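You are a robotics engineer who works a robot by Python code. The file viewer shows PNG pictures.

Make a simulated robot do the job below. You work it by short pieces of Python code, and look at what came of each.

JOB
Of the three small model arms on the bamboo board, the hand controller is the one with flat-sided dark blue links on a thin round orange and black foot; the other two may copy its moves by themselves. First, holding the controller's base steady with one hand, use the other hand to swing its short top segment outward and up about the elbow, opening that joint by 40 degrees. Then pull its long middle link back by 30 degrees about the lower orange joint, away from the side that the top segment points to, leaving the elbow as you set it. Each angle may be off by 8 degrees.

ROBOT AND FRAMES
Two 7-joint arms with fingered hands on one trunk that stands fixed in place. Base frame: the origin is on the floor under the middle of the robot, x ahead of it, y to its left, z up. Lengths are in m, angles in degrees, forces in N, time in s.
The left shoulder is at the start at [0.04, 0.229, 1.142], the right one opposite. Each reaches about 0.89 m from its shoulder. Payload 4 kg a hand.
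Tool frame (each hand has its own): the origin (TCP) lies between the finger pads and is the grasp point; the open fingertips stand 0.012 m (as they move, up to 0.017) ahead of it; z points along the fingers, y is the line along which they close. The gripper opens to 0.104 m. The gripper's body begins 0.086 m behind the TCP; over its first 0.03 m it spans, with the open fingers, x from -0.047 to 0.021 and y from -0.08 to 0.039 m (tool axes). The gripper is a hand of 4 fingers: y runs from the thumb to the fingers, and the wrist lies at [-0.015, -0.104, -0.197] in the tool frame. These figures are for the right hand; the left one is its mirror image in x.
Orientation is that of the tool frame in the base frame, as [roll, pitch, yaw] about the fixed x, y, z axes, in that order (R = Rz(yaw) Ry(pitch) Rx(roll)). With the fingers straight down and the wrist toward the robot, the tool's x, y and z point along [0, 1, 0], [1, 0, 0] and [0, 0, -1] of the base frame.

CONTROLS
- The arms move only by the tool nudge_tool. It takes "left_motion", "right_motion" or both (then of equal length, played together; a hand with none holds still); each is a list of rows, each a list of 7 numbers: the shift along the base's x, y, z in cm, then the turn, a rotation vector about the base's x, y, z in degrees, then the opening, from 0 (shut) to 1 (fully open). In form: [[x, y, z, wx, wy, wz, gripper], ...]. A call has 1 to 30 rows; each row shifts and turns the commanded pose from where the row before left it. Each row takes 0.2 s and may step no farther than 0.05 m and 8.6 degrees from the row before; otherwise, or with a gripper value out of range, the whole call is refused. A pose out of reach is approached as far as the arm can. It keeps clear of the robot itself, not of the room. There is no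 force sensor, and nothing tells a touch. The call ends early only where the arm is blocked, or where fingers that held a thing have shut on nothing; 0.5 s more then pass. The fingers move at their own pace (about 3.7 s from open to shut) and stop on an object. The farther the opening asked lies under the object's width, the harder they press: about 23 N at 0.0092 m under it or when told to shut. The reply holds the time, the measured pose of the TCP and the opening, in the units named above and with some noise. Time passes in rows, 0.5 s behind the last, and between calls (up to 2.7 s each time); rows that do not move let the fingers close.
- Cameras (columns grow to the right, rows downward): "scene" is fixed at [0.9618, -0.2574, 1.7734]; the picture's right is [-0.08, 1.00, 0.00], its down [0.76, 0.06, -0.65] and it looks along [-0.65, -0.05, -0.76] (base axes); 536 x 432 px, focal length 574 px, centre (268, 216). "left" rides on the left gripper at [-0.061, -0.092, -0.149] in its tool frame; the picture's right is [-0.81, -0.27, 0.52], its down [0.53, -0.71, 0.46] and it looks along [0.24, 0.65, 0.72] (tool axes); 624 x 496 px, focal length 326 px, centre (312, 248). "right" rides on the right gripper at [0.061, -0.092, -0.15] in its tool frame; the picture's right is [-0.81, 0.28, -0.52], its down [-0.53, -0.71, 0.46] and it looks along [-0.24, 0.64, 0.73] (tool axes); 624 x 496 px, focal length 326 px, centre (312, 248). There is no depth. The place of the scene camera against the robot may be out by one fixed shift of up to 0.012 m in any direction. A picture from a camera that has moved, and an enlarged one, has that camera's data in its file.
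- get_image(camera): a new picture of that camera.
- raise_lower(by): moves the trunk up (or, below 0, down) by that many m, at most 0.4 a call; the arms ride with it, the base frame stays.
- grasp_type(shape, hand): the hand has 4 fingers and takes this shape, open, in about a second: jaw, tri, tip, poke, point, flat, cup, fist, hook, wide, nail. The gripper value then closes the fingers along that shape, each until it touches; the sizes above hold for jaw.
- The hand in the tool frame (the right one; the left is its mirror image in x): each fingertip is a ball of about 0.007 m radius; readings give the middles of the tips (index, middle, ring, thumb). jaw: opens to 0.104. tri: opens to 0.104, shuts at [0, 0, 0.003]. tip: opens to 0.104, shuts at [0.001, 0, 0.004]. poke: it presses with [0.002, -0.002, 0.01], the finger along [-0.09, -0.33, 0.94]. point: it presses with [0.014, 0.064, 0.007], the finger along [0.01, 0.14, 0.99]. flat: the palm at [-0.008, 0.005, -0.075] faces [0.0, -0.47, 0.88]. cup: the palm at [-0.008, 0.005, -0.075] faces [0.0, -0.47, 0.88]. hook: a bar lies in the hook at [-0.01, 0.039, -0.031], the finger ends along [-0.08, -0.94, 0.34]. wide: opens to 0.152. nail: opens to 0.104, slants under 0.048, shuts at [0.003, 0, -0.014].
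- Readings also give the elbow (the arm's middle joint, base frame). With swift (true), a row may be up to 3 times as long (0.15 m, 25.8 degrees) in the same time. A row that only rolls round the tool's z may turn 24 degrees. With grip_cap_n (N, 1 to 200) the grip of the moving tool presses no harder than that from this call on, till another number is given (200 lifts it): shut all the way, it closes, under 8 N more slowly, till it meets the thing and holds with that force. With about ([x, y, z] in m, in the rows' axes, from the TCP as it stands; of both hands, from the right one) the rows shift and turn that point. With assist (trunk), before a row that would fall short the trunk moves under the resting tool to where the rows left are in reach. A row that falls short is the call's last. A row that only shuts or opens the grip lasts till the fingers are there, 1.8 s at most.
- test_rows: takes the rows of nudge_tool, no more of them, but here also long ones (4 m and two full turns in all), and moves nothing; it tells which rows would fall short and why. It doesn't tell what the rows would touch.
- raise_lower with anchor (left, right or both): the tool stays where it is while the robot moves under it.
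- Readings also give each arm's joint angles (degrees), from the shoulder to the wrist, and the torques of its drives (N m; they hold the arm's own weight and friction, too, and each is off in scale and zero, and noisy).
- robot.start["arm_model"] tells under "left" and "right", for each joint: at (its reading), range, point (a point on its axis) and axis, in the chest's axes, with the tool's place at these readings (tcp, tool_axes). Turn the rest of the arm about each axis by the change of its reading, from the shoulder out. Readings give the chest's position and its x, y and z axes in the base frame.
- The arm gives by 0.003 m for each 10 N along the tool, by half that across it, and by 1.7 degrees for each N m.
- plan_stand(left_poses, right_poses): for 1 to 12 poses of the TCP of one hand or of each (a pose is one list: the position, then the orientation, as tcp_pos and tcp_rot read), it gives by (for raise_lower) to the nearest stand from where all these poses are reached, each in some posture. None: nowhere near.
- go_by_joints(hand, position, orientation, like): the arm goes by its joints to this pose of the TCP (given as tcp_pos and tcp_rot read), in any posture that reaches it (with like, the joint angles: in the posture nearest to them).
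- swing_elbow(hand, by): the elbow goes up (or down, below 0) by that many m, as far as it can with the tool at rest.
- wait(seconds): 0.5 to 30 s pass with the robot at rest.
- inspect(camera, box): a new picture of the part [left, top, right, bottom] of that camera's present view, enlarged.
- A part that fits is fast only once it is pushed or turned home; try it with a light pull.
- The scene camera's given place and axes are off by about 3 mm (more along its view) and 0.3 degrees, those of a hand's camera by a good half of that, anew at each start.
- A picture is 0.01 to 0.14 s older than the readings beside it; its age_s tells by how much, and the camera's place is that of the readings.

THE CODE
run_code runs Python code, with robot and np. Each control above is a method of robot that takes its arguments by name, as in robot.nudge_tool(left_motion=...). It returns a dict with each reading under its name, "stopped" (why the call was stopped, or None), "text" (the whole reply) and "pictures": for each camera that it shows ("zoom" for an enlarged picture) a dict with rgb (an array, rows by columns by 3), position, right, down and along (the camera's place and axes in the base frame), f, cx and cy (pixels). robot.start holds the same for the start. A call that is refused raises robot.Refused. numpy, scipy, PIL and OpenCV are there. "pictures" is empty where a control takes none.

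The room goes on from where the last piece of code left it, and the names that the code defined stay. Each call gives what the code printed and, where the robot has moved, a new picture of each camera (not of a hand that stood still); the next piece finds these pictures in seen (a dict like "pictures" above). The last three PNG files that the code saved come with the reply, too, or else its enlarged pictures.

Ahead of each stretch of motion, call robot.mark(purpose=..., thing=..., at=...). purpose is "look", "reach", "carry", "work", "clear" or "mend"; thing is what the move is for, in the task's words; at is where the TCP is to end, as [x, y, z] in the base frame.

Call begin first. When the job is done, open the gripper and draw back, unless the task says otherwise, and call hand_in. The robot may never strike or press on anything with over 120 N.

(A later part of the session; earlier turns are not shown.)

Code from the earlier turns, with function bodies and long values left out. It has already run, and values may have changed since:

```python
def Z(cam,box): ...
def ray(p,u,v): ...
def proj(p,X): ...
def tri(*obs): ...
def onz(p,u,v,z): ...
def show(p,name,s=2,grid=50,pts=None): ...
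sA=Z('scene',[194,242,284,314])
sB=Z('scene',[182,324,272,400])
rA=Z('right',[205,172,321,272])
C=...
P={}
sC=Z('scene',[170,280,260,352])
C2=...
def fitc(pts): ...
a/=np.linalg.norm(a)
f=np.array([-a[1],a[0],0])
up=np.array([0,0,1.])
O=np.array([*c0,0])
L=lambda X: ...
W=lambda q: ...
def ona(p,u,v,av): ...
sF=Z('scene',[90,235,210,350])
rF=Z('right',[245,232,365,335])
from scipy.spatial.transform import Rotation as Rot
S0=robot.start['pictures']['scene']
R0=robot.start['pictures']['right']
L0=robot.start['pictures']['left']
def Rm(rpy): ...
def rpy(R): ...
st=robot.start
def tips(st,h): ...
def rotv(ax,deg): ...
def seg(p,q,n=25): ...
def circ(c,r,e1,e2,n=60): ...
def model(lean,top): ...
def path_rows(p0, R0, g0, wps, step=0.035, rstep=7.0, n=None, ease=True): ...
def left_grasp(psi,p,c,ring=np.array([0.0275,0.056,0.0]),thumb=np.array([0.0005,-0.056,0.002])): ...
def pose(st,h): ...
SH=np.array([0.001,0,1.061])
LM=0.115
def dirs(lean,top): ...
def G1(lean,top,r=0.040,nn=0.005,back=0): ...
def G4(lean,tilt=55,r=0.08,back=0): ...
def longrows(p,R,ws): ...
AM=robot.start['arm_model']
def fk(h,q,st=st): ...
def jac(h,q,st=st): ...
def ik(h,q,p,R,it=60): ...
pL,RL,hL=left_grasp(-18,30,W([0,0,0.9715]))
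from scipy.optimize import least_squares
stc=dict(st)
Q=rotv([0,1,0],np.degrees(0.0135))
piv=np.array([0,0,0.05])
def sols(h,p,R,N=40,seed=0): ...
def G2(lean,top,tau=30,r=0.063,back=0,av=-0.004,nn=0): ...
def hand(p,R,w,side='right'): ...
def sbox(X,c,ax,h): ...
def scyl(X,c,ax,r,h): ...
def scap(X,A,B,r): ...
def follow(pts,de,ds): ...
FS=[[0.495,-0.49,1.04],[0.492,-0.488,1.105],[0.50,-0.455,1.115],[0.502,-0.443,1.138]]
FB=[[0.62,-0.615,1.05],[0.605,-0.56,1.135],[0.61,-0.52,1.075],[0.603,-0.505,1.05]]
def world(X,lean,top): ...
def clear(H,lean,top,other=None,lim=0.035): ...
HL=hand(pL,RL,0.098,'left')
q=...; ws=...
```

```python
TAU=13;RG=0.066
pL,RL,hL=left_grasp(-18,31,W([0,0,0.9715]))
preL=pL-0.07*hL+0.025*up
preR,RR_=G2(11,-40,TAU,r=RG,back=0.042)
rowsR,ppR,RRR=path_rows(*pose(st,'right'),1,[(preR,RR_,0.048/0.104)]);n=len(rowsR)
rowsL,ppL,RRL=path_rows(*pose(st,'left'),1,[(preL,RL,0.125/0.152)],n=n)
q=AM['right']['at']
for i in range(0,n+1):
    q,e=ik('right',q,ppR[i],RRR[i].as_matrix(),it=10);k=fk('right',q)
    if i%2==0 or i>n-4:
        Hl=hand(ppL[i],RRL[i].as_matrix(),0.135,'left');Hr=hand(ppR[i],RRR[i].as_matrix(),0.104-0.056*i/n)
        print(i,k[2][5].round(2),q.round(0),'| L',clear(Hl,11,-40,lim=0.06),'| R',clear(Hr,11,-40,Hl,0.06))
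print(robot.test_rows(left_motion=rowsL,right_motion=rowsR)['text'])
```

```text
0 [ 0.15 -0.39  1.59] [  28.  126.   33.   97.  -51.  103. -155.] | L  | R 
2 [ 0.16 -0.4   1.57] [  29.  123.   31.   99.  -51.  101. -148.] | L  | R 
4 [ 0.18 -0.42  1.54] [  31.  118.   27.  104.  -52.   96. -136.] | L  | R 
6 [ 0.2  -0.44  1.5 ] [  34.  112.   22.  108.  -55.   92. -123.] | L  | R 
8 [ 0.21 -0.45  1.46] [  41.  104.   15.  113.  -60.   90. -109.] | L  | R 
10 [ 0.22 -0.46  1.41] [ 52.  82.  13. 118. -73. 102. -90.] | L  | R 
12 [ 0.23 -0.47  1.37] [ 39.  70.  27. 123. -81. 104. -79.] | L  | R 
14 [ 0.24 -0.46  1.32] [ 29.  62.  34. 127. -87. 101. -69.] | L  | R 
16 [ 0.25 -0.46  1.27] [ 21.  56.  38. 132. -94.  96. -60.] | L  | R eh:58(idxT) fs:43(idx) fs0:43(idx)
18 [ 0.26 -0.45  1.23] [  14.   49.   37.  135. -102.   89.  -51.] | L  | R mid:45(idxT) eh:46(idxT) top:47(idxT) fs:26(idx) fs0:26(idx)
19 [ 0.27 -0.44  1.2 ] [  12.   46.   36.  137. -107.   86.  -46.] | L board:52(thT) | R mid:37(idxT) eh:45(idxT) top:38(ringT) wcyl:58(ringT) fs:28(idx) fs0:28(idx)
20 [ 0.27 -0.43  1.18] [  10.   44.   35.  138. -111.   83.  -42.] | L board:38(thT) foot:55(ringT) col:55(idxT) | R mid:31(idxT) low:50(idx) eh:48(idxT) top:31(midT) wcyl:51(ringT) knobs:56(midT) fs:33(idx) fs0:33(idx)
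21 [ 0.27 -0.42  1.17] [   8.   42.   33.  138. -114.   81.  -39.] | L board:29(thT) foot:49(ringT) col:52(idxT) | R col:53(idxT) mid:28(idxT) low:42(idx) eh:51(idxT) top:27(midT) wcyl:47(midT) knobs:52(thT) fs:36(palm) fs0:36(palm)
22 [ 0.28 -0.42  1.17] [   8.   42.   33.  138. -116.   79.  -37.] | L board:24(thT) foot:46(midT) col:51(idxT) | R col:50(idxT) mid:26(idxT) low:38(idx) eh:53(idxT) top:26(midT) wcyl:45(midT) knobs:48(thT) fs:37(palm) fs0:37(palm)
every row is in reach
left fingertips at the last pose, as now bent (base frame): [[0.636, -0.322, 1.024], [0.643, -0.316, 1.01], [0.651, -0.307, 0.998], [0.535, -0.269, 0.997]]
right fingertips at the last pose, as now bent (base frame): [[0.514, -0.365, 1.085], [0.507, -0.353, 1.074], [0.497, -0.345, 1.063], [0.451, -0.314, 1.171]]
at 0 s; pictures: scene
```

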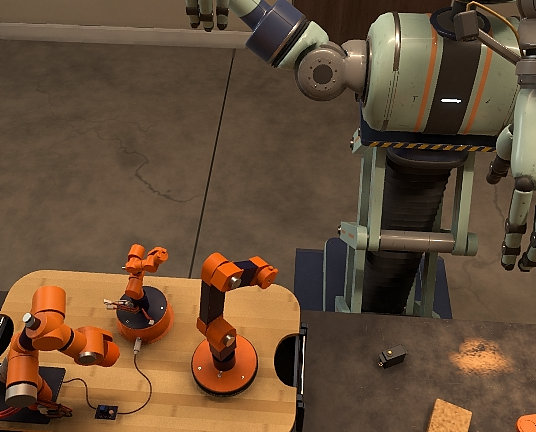

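```python
from scipy.spatial.transform import Slerp
def rmix(A,B,t):return Slerp([0,1],Rot.from_matrix([A,B]))(t).as_matrix()
CMD={h:[*pose(st,h),1.0] for h in('left','right')}
def go(left=None,right=None,n=None,step=0.035,rstep=7.0,ease=True,**kw):
    global st
    args={}
    for h,w in(('right',right),('left',left)):
        if w is None:continue
        rows,_,_=path_rows(*CMD[h],w,n=n,step=step,rstep=rstep,ease=ease);n=len(rows);args[h+'_motion']=rows
    st=robot.nudge_tool(**args,**kw)
    for h,w in(('right',right),('left',left)):
        if w is not None:CMD[h]=list(w[-1])
    rep()
def rep():
    print('t',st['time_s'],'stopped',st['stopped'],'chest',st['chest position'])
    for h in('left','right'):
        p,R=pose(st,h);print(h,p,'err mm',((p-CMD[h][0])*1000).round(1),'deg',Rot.from_matrix(R@CMD[h][1].T).as_rotvec(degrees=True).round(1),'open',st[h+'_opening'])
        print('   q',st[h+'_joint angles'],'tq',st[h+'_joint torques'],'elbow',st[h+'_elbow']);print('   tips',st[h+'_fingertips'])
robot.mark(purpose='reach',thing="the controller's base",at=[float(x) for x in pL])
st=robot.grasp_type(shape='wide',hand='left');print(st['left_fingertips'],st['left_opening'])
p0,R0_=CMD['right'][:2]
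midR=(p0+0.68*(preR-p0)+np.array([-0.012,0.014,-0.008]),rmix(R0_,RR_,0.68),0.55)
go(left=[(preL,RL,0.125/0.152)],right=[midR,(preR,RR_,0.048/0.104)])
```

```text
[[-0.0054, 0.0811, -0.0145], [0.0112, 0.08, -0.011], [0.0284, 0.0792, -0.0128], [0.0001, -0.0832, -0.0148]] 0.1503
t 6.7 stopped None chest [0.0145, -0.0005, 1.1407]
left [ 0.5891 -0.292   1.0101] err mm [-1.7  1.5  1.4] deg [-0.3 -0.1 -0.4] open 0.1245
   q [72.8, -3.1, -71.3, 63.3, 86.1, -27.2, 39.0] tq [21.04, -3.25, 7.79, 3.08, 0.03, 1.22, 0.15] elbow [0.369, 0.1809, 1.0483]
   tips [[-0.0059, 0.0705, -0.0026], [0.0115, 0.0701, -0.0019], [0.027, 0.0713, -0.0067], [-0.0006, -0.0704, -0.0045]]
right [ 0.4801 -0.3402  1.124 ] err mm [-0.7  2.  -1. ] deg [-0.1 -0.1 -0.3] open 0.0487
   q [65.2, 106.9, -63.0, 138.9, -125.9, 22.7, 3.8] tq [4.15, 6.68, 7.29, -1.22, -0.25, -0.43, 0.07] elbow [-0.0207, -0.5647, 1.1856]
   tips [[0.006, 0.0325, 0.0038], [-0.0109, 0.0323, 0.0031], [-0.0268, 0.0323, -0.0005], [-0.0003, -0.032, 0.0028]]
at 7 s; pictures: scene, right, left
```

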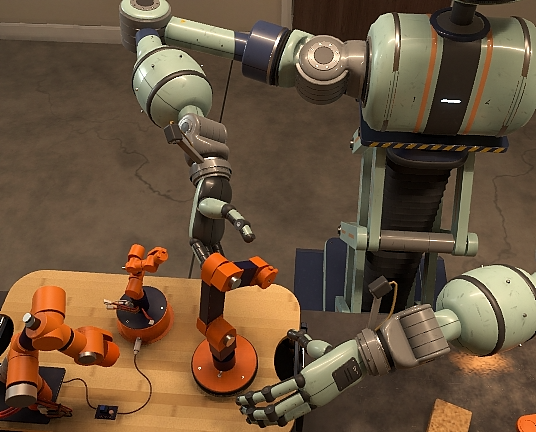

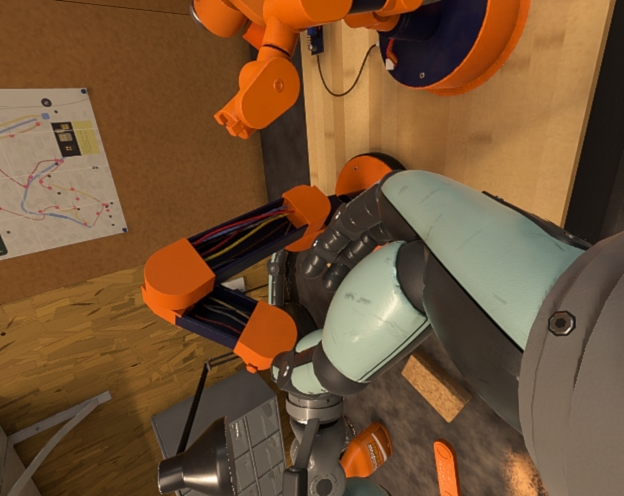

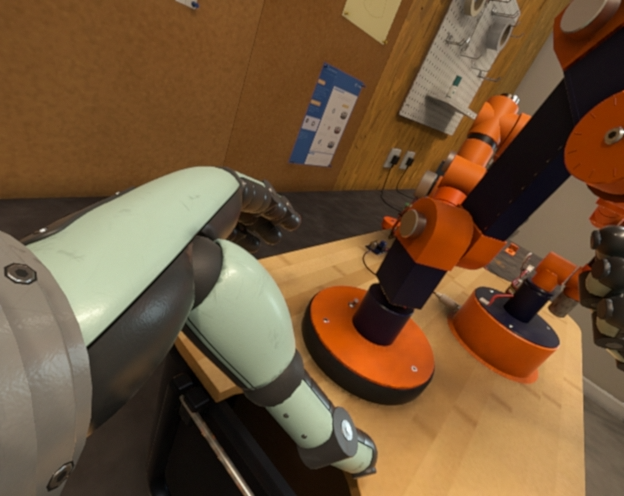

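```python
M=model(11,-40)
l1=Z('left',[280,170,540,420]);r1=Z('right',[130,140,420,390]);l1f=seen['left'];r1f=seen['right']
show(l1,'a.png',pts=M);show(r1,'b.png',pts=np.vstack([M,tips(st,'right')]));show(l1f,'c.png',pts=np.vstack([M,tips(st,'left'),tips(st,'right')]))
st1=st
```

```text
at 7 s; pictures: a.png, b.png, c.png
```

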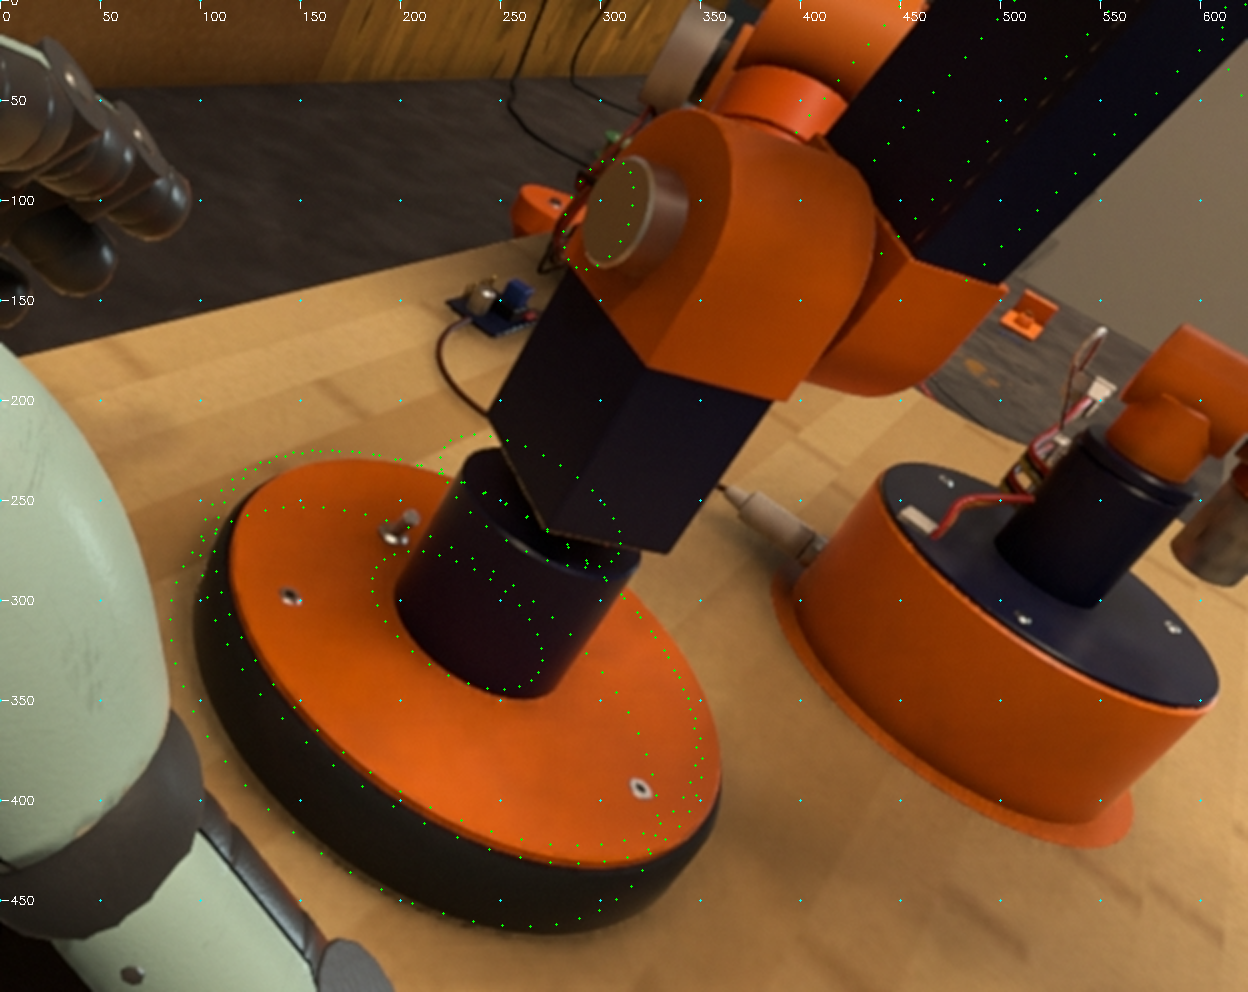

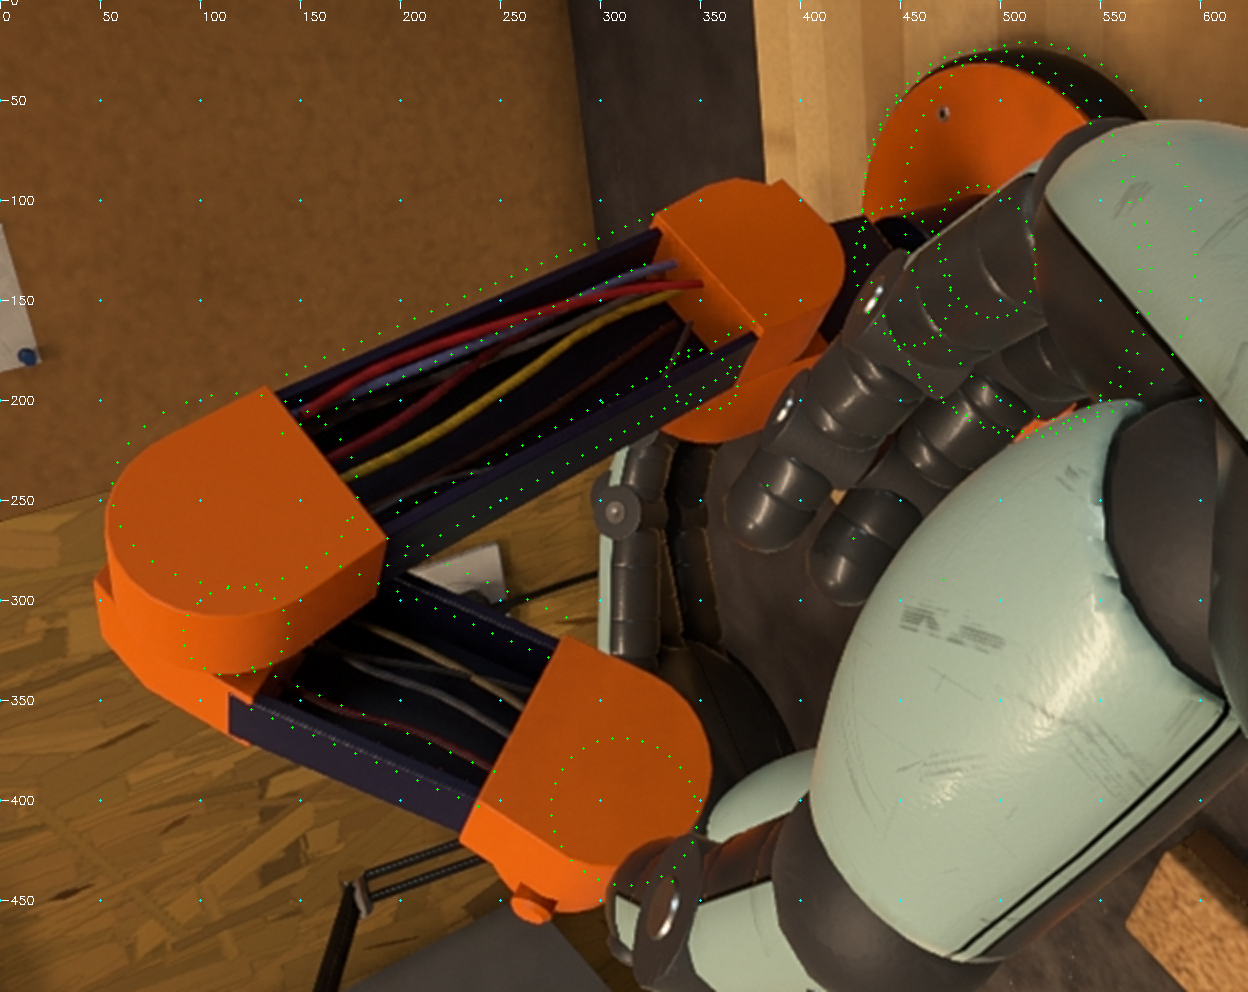

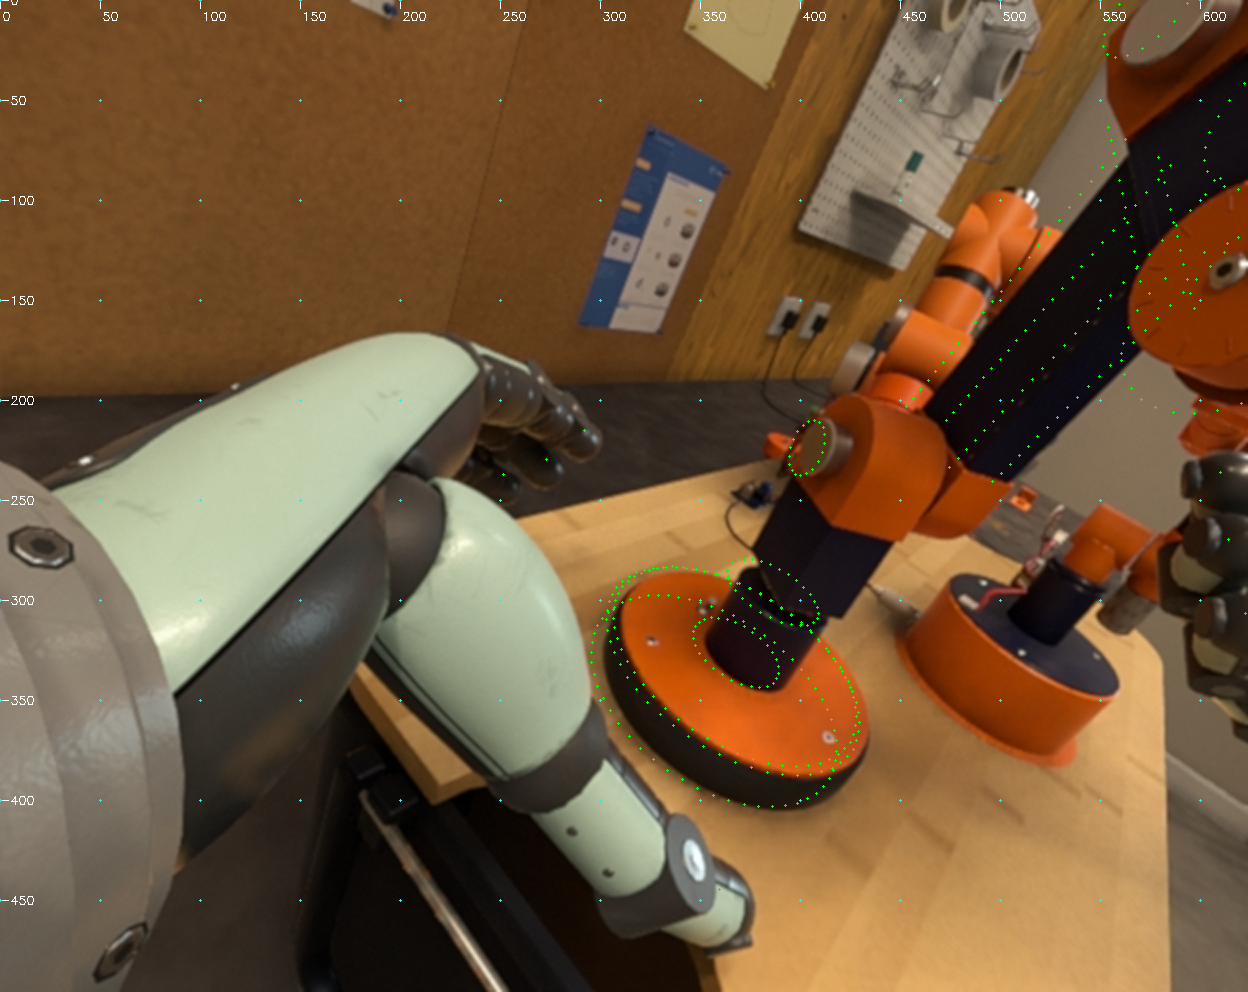

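```python
OBS={k:[(('s0' if (o[0] is sA or o[0] is sB or o[0] is sC) else 'r0'),)+o for o in v] for k,v in {**C,**C2}.items()}
def add(k,tag,p,u,v):OBS.setdefault(k,[]).append((tag,p,u,v))
for k,u,v in[('screw2',145,298),('screw3',320.5,394),('shouse_front_cap',322,184),('box_bot_front_cap',273,266),('shcap',309,106),('lowblock_front_noncap',503,142),('f_screw',511,309),('switch',197,266)]:add(k,'l1',l1,u,v)
add('wscrew','l1',l1f,614,135)
for k,u,v in[('screw1',471.5,56.5),('lowblock_back_noncap',326,110),('ehouse_back_noncap',133,193),('ehouse_front_noncap',193,269),('lowblock_front_noncap',381,165),('wbox_back_noncap',238,400),('wbox_bot_noncap',282,318),('box_back_noncap',47,291),('top_e_noncap',115,347),('wbox_back_cap',230,421)]:add(k,'r1',r1,u,v)
for k,u,v in[('screw3',171.5,408),('ehouse_front_noncap',371,205),('lowblock_front_noncap',308,315),('wbox_bot_noncap',266,200)]:add(k,'r0',rA,u,v)
add('f_screw','s0',sF,312.5,274);add('f_screw','r0',rF,191,290.5);add('switch','s0',sB,225,294);add('shcap','s0',sB,286.5,99);add('wscrew','s0',sA,450,234)
keys=list(OBS);X0=np.array([tri(*[o[1:] for o in OBS[k]])[0] for k in keys]);tags=['s0','r0','r1','l1']
def adj(p,x):
    B=np.c_[p['right'],p['down'],p['along']];B2=B@Rot.from_rotvec(x[3:]).as_matrix()
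    return {**p,'position':p['position']+B@x[:3],'right':B2[:,0],'down':B2[:,1],'along':B2[:,2]}
sig=np.array([[.006]*3+[.005]*3,[.0018]*3+[.003]*3,[.0018]*3+[.003]*3]+[[.0005]*3+[.001]*3]*4)
def res(x):
    cs=x[:42].reshape(7,6);X=x[42:].reshape(-1,3);r=list((cs/sig).ravel())
    for k,Xk in zip(keys,X):
        for t,p,u,v in OBS[k]:
            o,d=ray(adj(p,cs['srl'.index(t[0])]+cs[3+tags.index(t)]),u,v);r+=list(np.cross(Xk-o,d)/0.0005)
    return np.array(r)
s=least_squares(res,np.r_[np.zeros(42),X0.ravel()]);CS=s.x[:42].reshape(7,6);print(s.cost,CS[:3])
PB=dict(zip(keys,s.x[42:].reshape(-1,3)))
for k in keys:print(k,PB[k],L(PB[k]),(PB[k]-P[k]) if k in P else '')
print('centre',(PB['screw1']+PB['screw2']+PB['screw3'])/3,O)
```

```text
7.948776568724492 [[ 0.0013 -0.0017  0.0021  0.0017 -0.      0.0044]
 [-0.0003 -0.0014  0.0005 -0.0013 -0.0004  0.0005]
 [ 0.0006 -0.0019 -0.0006  0.0019 -0.0009  0.001 ]]
knob [ 0.5147 -0.29    1.1496] [0.0872 0.0141 1.1496] [-0.0021  0.0007  0.0028]
top_e_noncap [ 0.5338 -0.3377  1.1823] [ 0.0426 -0.0113  1.1823] [-0.0024  0.0009  0.0026]
top_e_cap [ 0.5436 -0.3254  1.1821] [0.0425 0.0045 1.1821] [-0.0024  0.0009  0.0025]
top_w_noncap [ 0.51   -0.3187  1.1568] [ 0.073  -0.0113  1.1568] [-0.0022  0.0009  0.0028]
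top_w_cap [ 0.5201 -0.3061  1.1569] [0.0729 0.0049 1.1569] [-0.0022  0.0008  0.0027]
box_back_cap [ 0.5637 -0.3394  1.1936] [0.0181 0.006  1.1936] [-0.0026  0.0009  0.0024]
box_back_noncap [ 0.5515 -0.3543  1.1936] [ 0.0184 -0.0133  1.1936] [-0.0026  0.0011  0.0025]
box_front_cap [ 0.5424 -0.3224  1.1804] [0.0453 0.006  1.1804] [-0.0024  0.0009  0.0026]
wbox_back_noncap [ 0.5083 -0.3201  1.1571] [ 0.0735 -0.0134  1.1571] [-0.0022  0.001   0.003 ]
wbox_back_cap [ 0.5204 -0.3048  1.1571] [0.0736 0.0061 1.1571] [-0.0023  0.0009  0.0026]
screw1 [ 0.585  -0.3905  0.9827] [-0.0304 -0.0208  0.9827] [-0.0028  0.0007  0.0038]
screw2 [ 0.5941 -0.3254  0.9828] [0.003  0.0358 0.9828] [-0.0028  0.0005  0.0036]
mid_bot_back_noncap [ 0.56   -0.3855  1.0837] [-0.0077 -0.0325  1.0837] [-0.0027  0.0011  0.0033]
mid_bot_front_cap [ 0.5473 -0.3545  1.0772] [ 0.0216 -0.0161  1.0772] [-0.0025  0.0009  0.0033]
ehouse_back_noncap [ 0.5479 -0.3781  1.1638] [ 0.0064 -0.0342  1.1638] [-0.0026  0.0011  0.0028]
shouse_front_cap [ 0.5656 -0.3345  1.0502] [0.0197 0.011  1.0502] [-0.0025  0.0007  0.003 ]
box_bot_front_cap [ 0.5656 -0.3359  1.0181] [0.0188 0.0099 1.0181] [-0.0027  0.0007  0.0032]
lowblock_back_noncap [ 0.56   -0.3875  1.0842] [-0.0089 -0.034   1.0842] [-0.0026  0.0014  0.0039]
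screw3 [ 0.5334 -0.3498  0.9829] [ 0.0353 -0.021   0.9829] 
shcap [ 0.5822 -0.3407  1.0655] [0.0028 0.0165 1.0655] 
lowblock_front_noncap [ 0.5358 -0.3683  1.0782] [ 0.0219 -0.034   1.0782] 
f_screw [ 0.4993 -0.4614  1.0023] [-0.0074 -0.1296  1.0023] [-0.0026  0.0017  0.0043]
switch [ 0.595  -0.3595  0.9838] [-0.0189  0.0097  0.9838] 
wscrew [ 0.5265 -0.2911  1.1353] [0.0773 0.0206 1.1353] 
ehouse_front_noncap [ 0.5236 -0.3588  1.1579] [ 0.0374 -0.0341  1.1579] 
wbox_bot_noncap [ 0.5235 -0.3311  1.1321] [ 0.0547 -0.0126  1.1321] 
centre [ 0.5708 -0.3552  0.9828] [ 0.5742 -0.3553  0.    ]
at 7 s; pictures: none, as the robot has not moved
```

```python
O=np.array([0.5711,-0.3549,0]);SH=np.array([0.0003,0,1.0652]);LM=0.114;LT=0.068;DZ=0.0037
def model(lean,top):
    m,mn,d,n=dirs(lean,top);s=W(SH);e=s+LM*m;w=e+LT*d
    pts=[circ(W([0,0,0.9785+DZ]),0.0475,f,a),circ(W([0,0,0.961+DZ]),0.048,f,a),circ(W([0,0,0.979+DZ]),0.017,f,a,30),
     circ(s+0.018*a,0.008,f,up,20),circ(e+0.0142*a,0.008,f,up,20),circ(w+0.0222*a,0.0145,f,up,30),circ(e-0.0326*a,0.0158,f,up,30),circ(w-0.0115*a,0.0157,f,up,30)]
    for av in(-0.031,-0.0146):
        for sg in(-1,1):pts.append(seg(s+av*a+sg*0.015*mn+0.016*m,s+av*a+sg*0.015*mn+0.098*m))
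    for av in(-0.0098,0.0062):
        for sg in(-1,1):pts.append(seg(e+av*a+sg*0.015*n+0.011*d,e+av*a+sg*0.015*n+0.051*d,12))
    return np.vstack(pts)
def world(X,lean,top):
    m,mn,d,n=dirs(lean,top);s=W(SH);e=s+LM*m;w=e+LT*d
    D={'board':X[:,2]-0.961-DZ,'foot':scyl(X,W([0,0,0.97+DZ]),up,0.0495,0.009),'col':sbox(X,W([0,0.002,1.028+DZ]),[f,a,up],[0.0175,0.016,0.05]),
    'mid':sbox(X,s+0.057*m-0.0228*a,[mn,a,m],[0.015,0.0085,0.045]),'low':sbox(X,s-0.0228*a,[mn,a,m],[0.0165,0.01,0.0165]),'eh':scyl(X,e-0.0228*a,a,0.0165,0.01),
    'top':np.minimum(sbox(X,e+0.026*d-0.002*a,[d,a,n],[0.042,0.01,0.0158]),scyl(X,w-0.002*a,a,0.0158,0.01)),'wcyl':scyl(X,w+0.015*a,a,0.0145,0.0072),
    'knobs':np.minimum(*[scap(X,w+0.0155*a,w+0.0155*a+0.017*(np.cos(np.radians(k))*d+np.sin(np.radians(k))*n),0.0045) for k in(40,95)]),
    'switch':scap(X,W([-0.021,0.011,0.983]),W([-0.019,0.011,0.996]),0.003)}
    ds=11-lean;de=top+40-ds
    for nm,F,r in(('fs',FS,0.018),('fb',FB,0.03)):
        q=follow(F,de,ds);D[nm]=np.min([scap(X,q[i],q[i+1],r) for i in range(3)],0)
        q=follow(F,0,0);D[nm+'0']=np.min([scap(X,q[i],q[i+1],r) for i in range(3)],0)
    return D
def ZA(cam,box):return adj(Z(cam,box),CS['srl'.index(cam[0])])
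def sync(*hs):
    for h in hs:CMD[h][0],CMD[h][1]=pose(st,h)
pL,RL,hL=left_grasp(-18,31,W([0,0,0.9757]),ring=np.array([0.0275,0.056,-0.001]),thumb=np.array([0,-0.055,0.001]))
sync('left')
wl=[(pL-0.025*hL+0.006*up,RL,0.125/0.152),(pL,RL,0.125/0.152)]
_,pp,RRs=path_rows(*CMD['left'],wl,step=0.014)
for p_ in pp:print(clear(hand(p_,RL,0.125,'left'),11,-40,hand(*pose(st,'right'),0.048),0.045))
go(left=wl,step=0.014)
print([L(t) for t in tips(st,'left')])
M=model(11,-40)
show(ZA('left',[200,170,560,490]),'a.png',pts=np.vstack([M,tips(st,'left')]));show(ZA('scene',[170,300,330,432]),'b.png',pts=np.vstack([M,tips(st,'left')]))
```

```text
board:22(thT) foot:43(midT)
board:20(thT) foot:39(midT)
board:16(thT) foot:31(midT) col:39(idxT)
board:10(thT) foot:22(midT) col:33(idxT) switch:37(idxT)
board:6(thT) foot:15(midT) col:31(idx) switch:32(idxT)
board:2(thT) foot:12(midT) col:23(idx) switch:33(idxT)
board:0(thT) foot:7(thumb) col:16(idx) switch:32(mid)
board:-1(thT) foot:5(thumb) col:14(idx) switch:30(mid)
t 8.5 stopped None chest [0.0153, -0.0006, 1.1415]
left [ 0.565  -0.3611  0.9868] err mm [-0.4 -0.9 -0.3] deg [-0.1  0.3 -0.2] open 0.1245
   q [77.5, -12.5, -84.6, 53.5, 95.1, -16.9, 39.7] tq [20.25, -2.57, 7.39, 1.48, -0.09, 1.31, 0.11] elbow [0.3625, 0.1237, 1.0734]
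   tips [[-0.0059, 0.0705, -0.0026], [0.0115, 0.0701, -0.0019], [0.027, 0.0713, -0.0067], [-0.0006, -0.0704, -0.0045]]
right [ 0.4802 -0.3403  1.1242] err mm [-0.6  1.9 -0.8] deg [-0.1 -0.1 -0.3] open 0.0487
   q [65.2, 106.9, -63.2, 138.9, -126.3, 22.6, 4.1] tq [3.48, 6.11, 6.92, -0.95, -0.28, -0.45, 0.04] elbow [-0.023, -0.5633, 1.186]
   tips [[0.006, 0.0325, 0.0038], [-0.0109, 0.0323, 0.0031], [-0.0268, 0.0323, -0.0005], [-0.0003, -0.032, 0.0028]]
[array([-0.0657,  0.0049,  1.0067]), array([-0.0664,  0.0137,  0.9917]), array([-0.067 ,  0.0263,  0.9814]), array([ 0.0697, -0.0199,  0.976 ])]
at 9 s; pictures: scene, left, a.png, b.png
```

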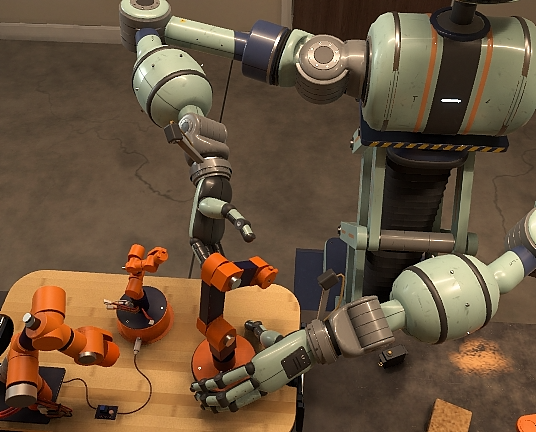

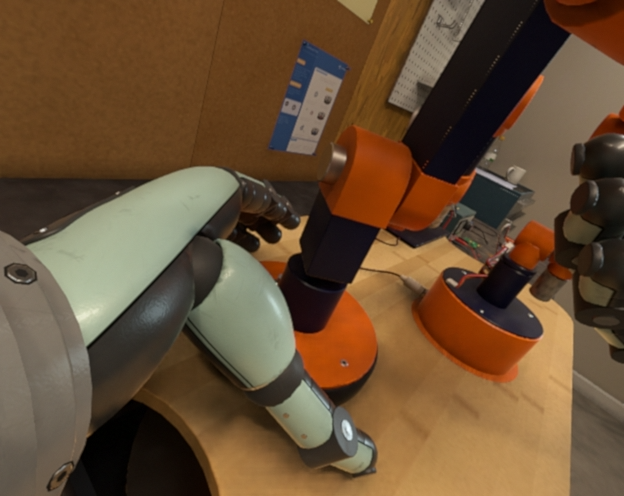

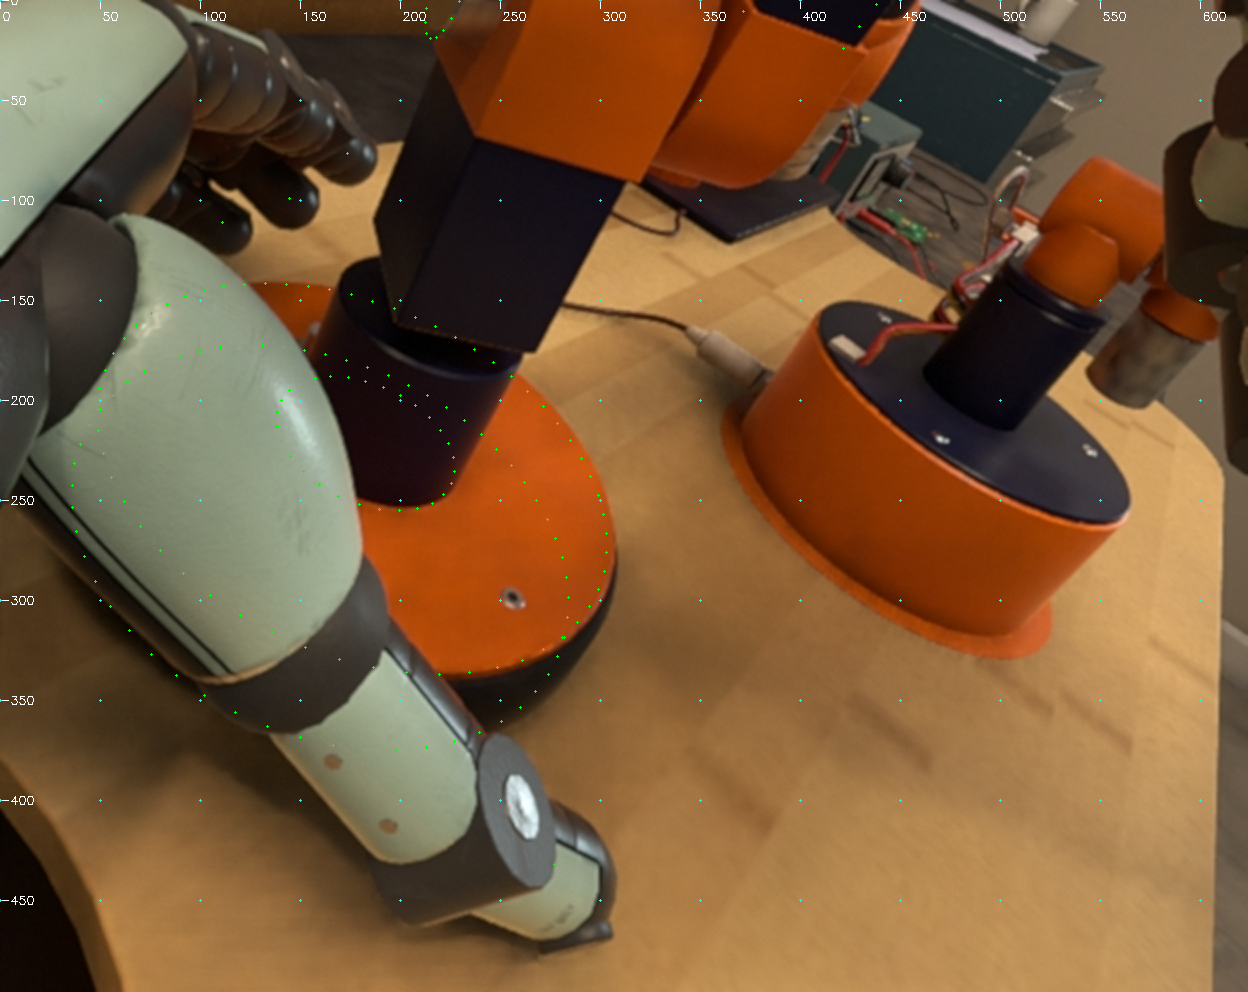

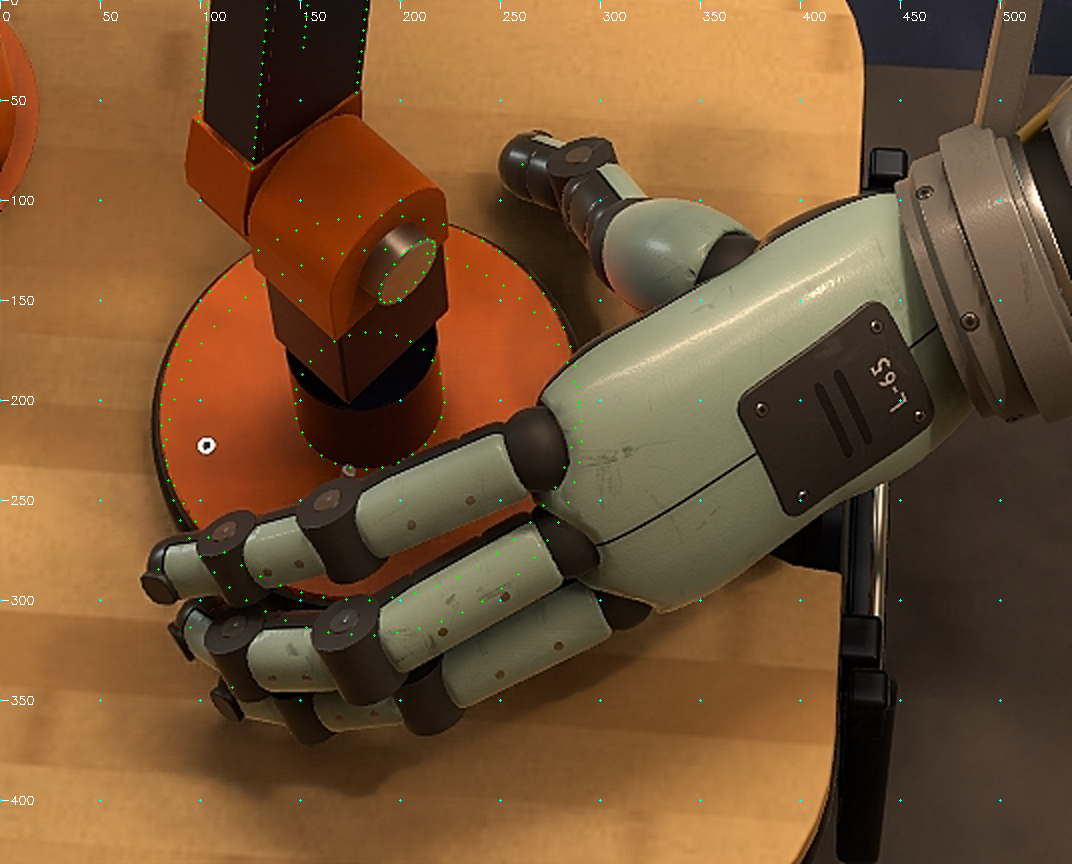

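```python
def grip(h,g,n=2,**kw):
    global st
    st=robot.nudge_tool(**{h+'_motion':[[0,0,0,0,0,0,float(g)]]*n},**kw);CMD[h][2]=g;rep()
grip('left',0.085/0.152,n=2)
print([(L(t),np.linalg.norm(L(t)[:2]).round(4)) for t in tips(st,'left')])
show(ZA('left',[200,170,560,490]),'a.png',pts=np.vstack([M,tips(st,'left')]));show(ZA('scene',[170,300,330,432]),'b.png',pts=np.vstack([M,tips(st,'left')]));show(ZA('right',[130,140,420,390]),'c.png',pts=np.vstack([M,tips(st,'right')]))
```

```text
t 10.2 stopped None chest [0.015, -0.0005, 1.1415]
left [ 0.5638 -0.3607  0.9871] err mm [-1.6 -0.5  0. ] deg [-0.2  0.  -0.3] open 0.0863
   q [77.6, -12.3, -84.9, 53.9, 94.6, -16.5, 40.2] tq [19.75, -2.27, 7.75, 0.24, 0.02, 1.16, 0.14] elbow [0.3631, 0.1249, 1.0725]
   tips [[-0.0059, 0.0352, 0.0048], [0.0106, 0.0534, 0.0047], [0.0295, 0.0566, -0.0002], [-0.0016, -0.0491, 0.0034]]
right [ 0.4799 -0.3402  1.1244] err mm [-0.9  2.  -0.6] deg [-0.2 -0.1 -0.2] open 0.0487
   q [65.2, 106.9, -63.2, 138.9, -126.3, 22.6, 4.1] tq [3.44, 5.66, 7.28, -1.18, -0.31, -0.5, 0.08] elbow [-0.023, -0.5633, 1.186]
   tips [[0.006, 0.0325, 0.0038], [-0.0109, 0.0323, 0.0031], [-0.0268, 0.0323, -0.0005], [-0.0003, -0.032, 0.0028]]
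[(array([-0.0326, -0.009 ,  0.9966]), np.float64(0.0338)), (array([-0.051 ,  0.0039,  0.9864]), np.float64(0.0511)), (array([-0.0537,  0.0188,  0.9738]), np.float64(0.0569)), (array([ 0.0483, -0.0228,  0.9769]), np.float64(0.0534))]
at 10 s; pictures: scene, left, a.png, b.png, c.png
```

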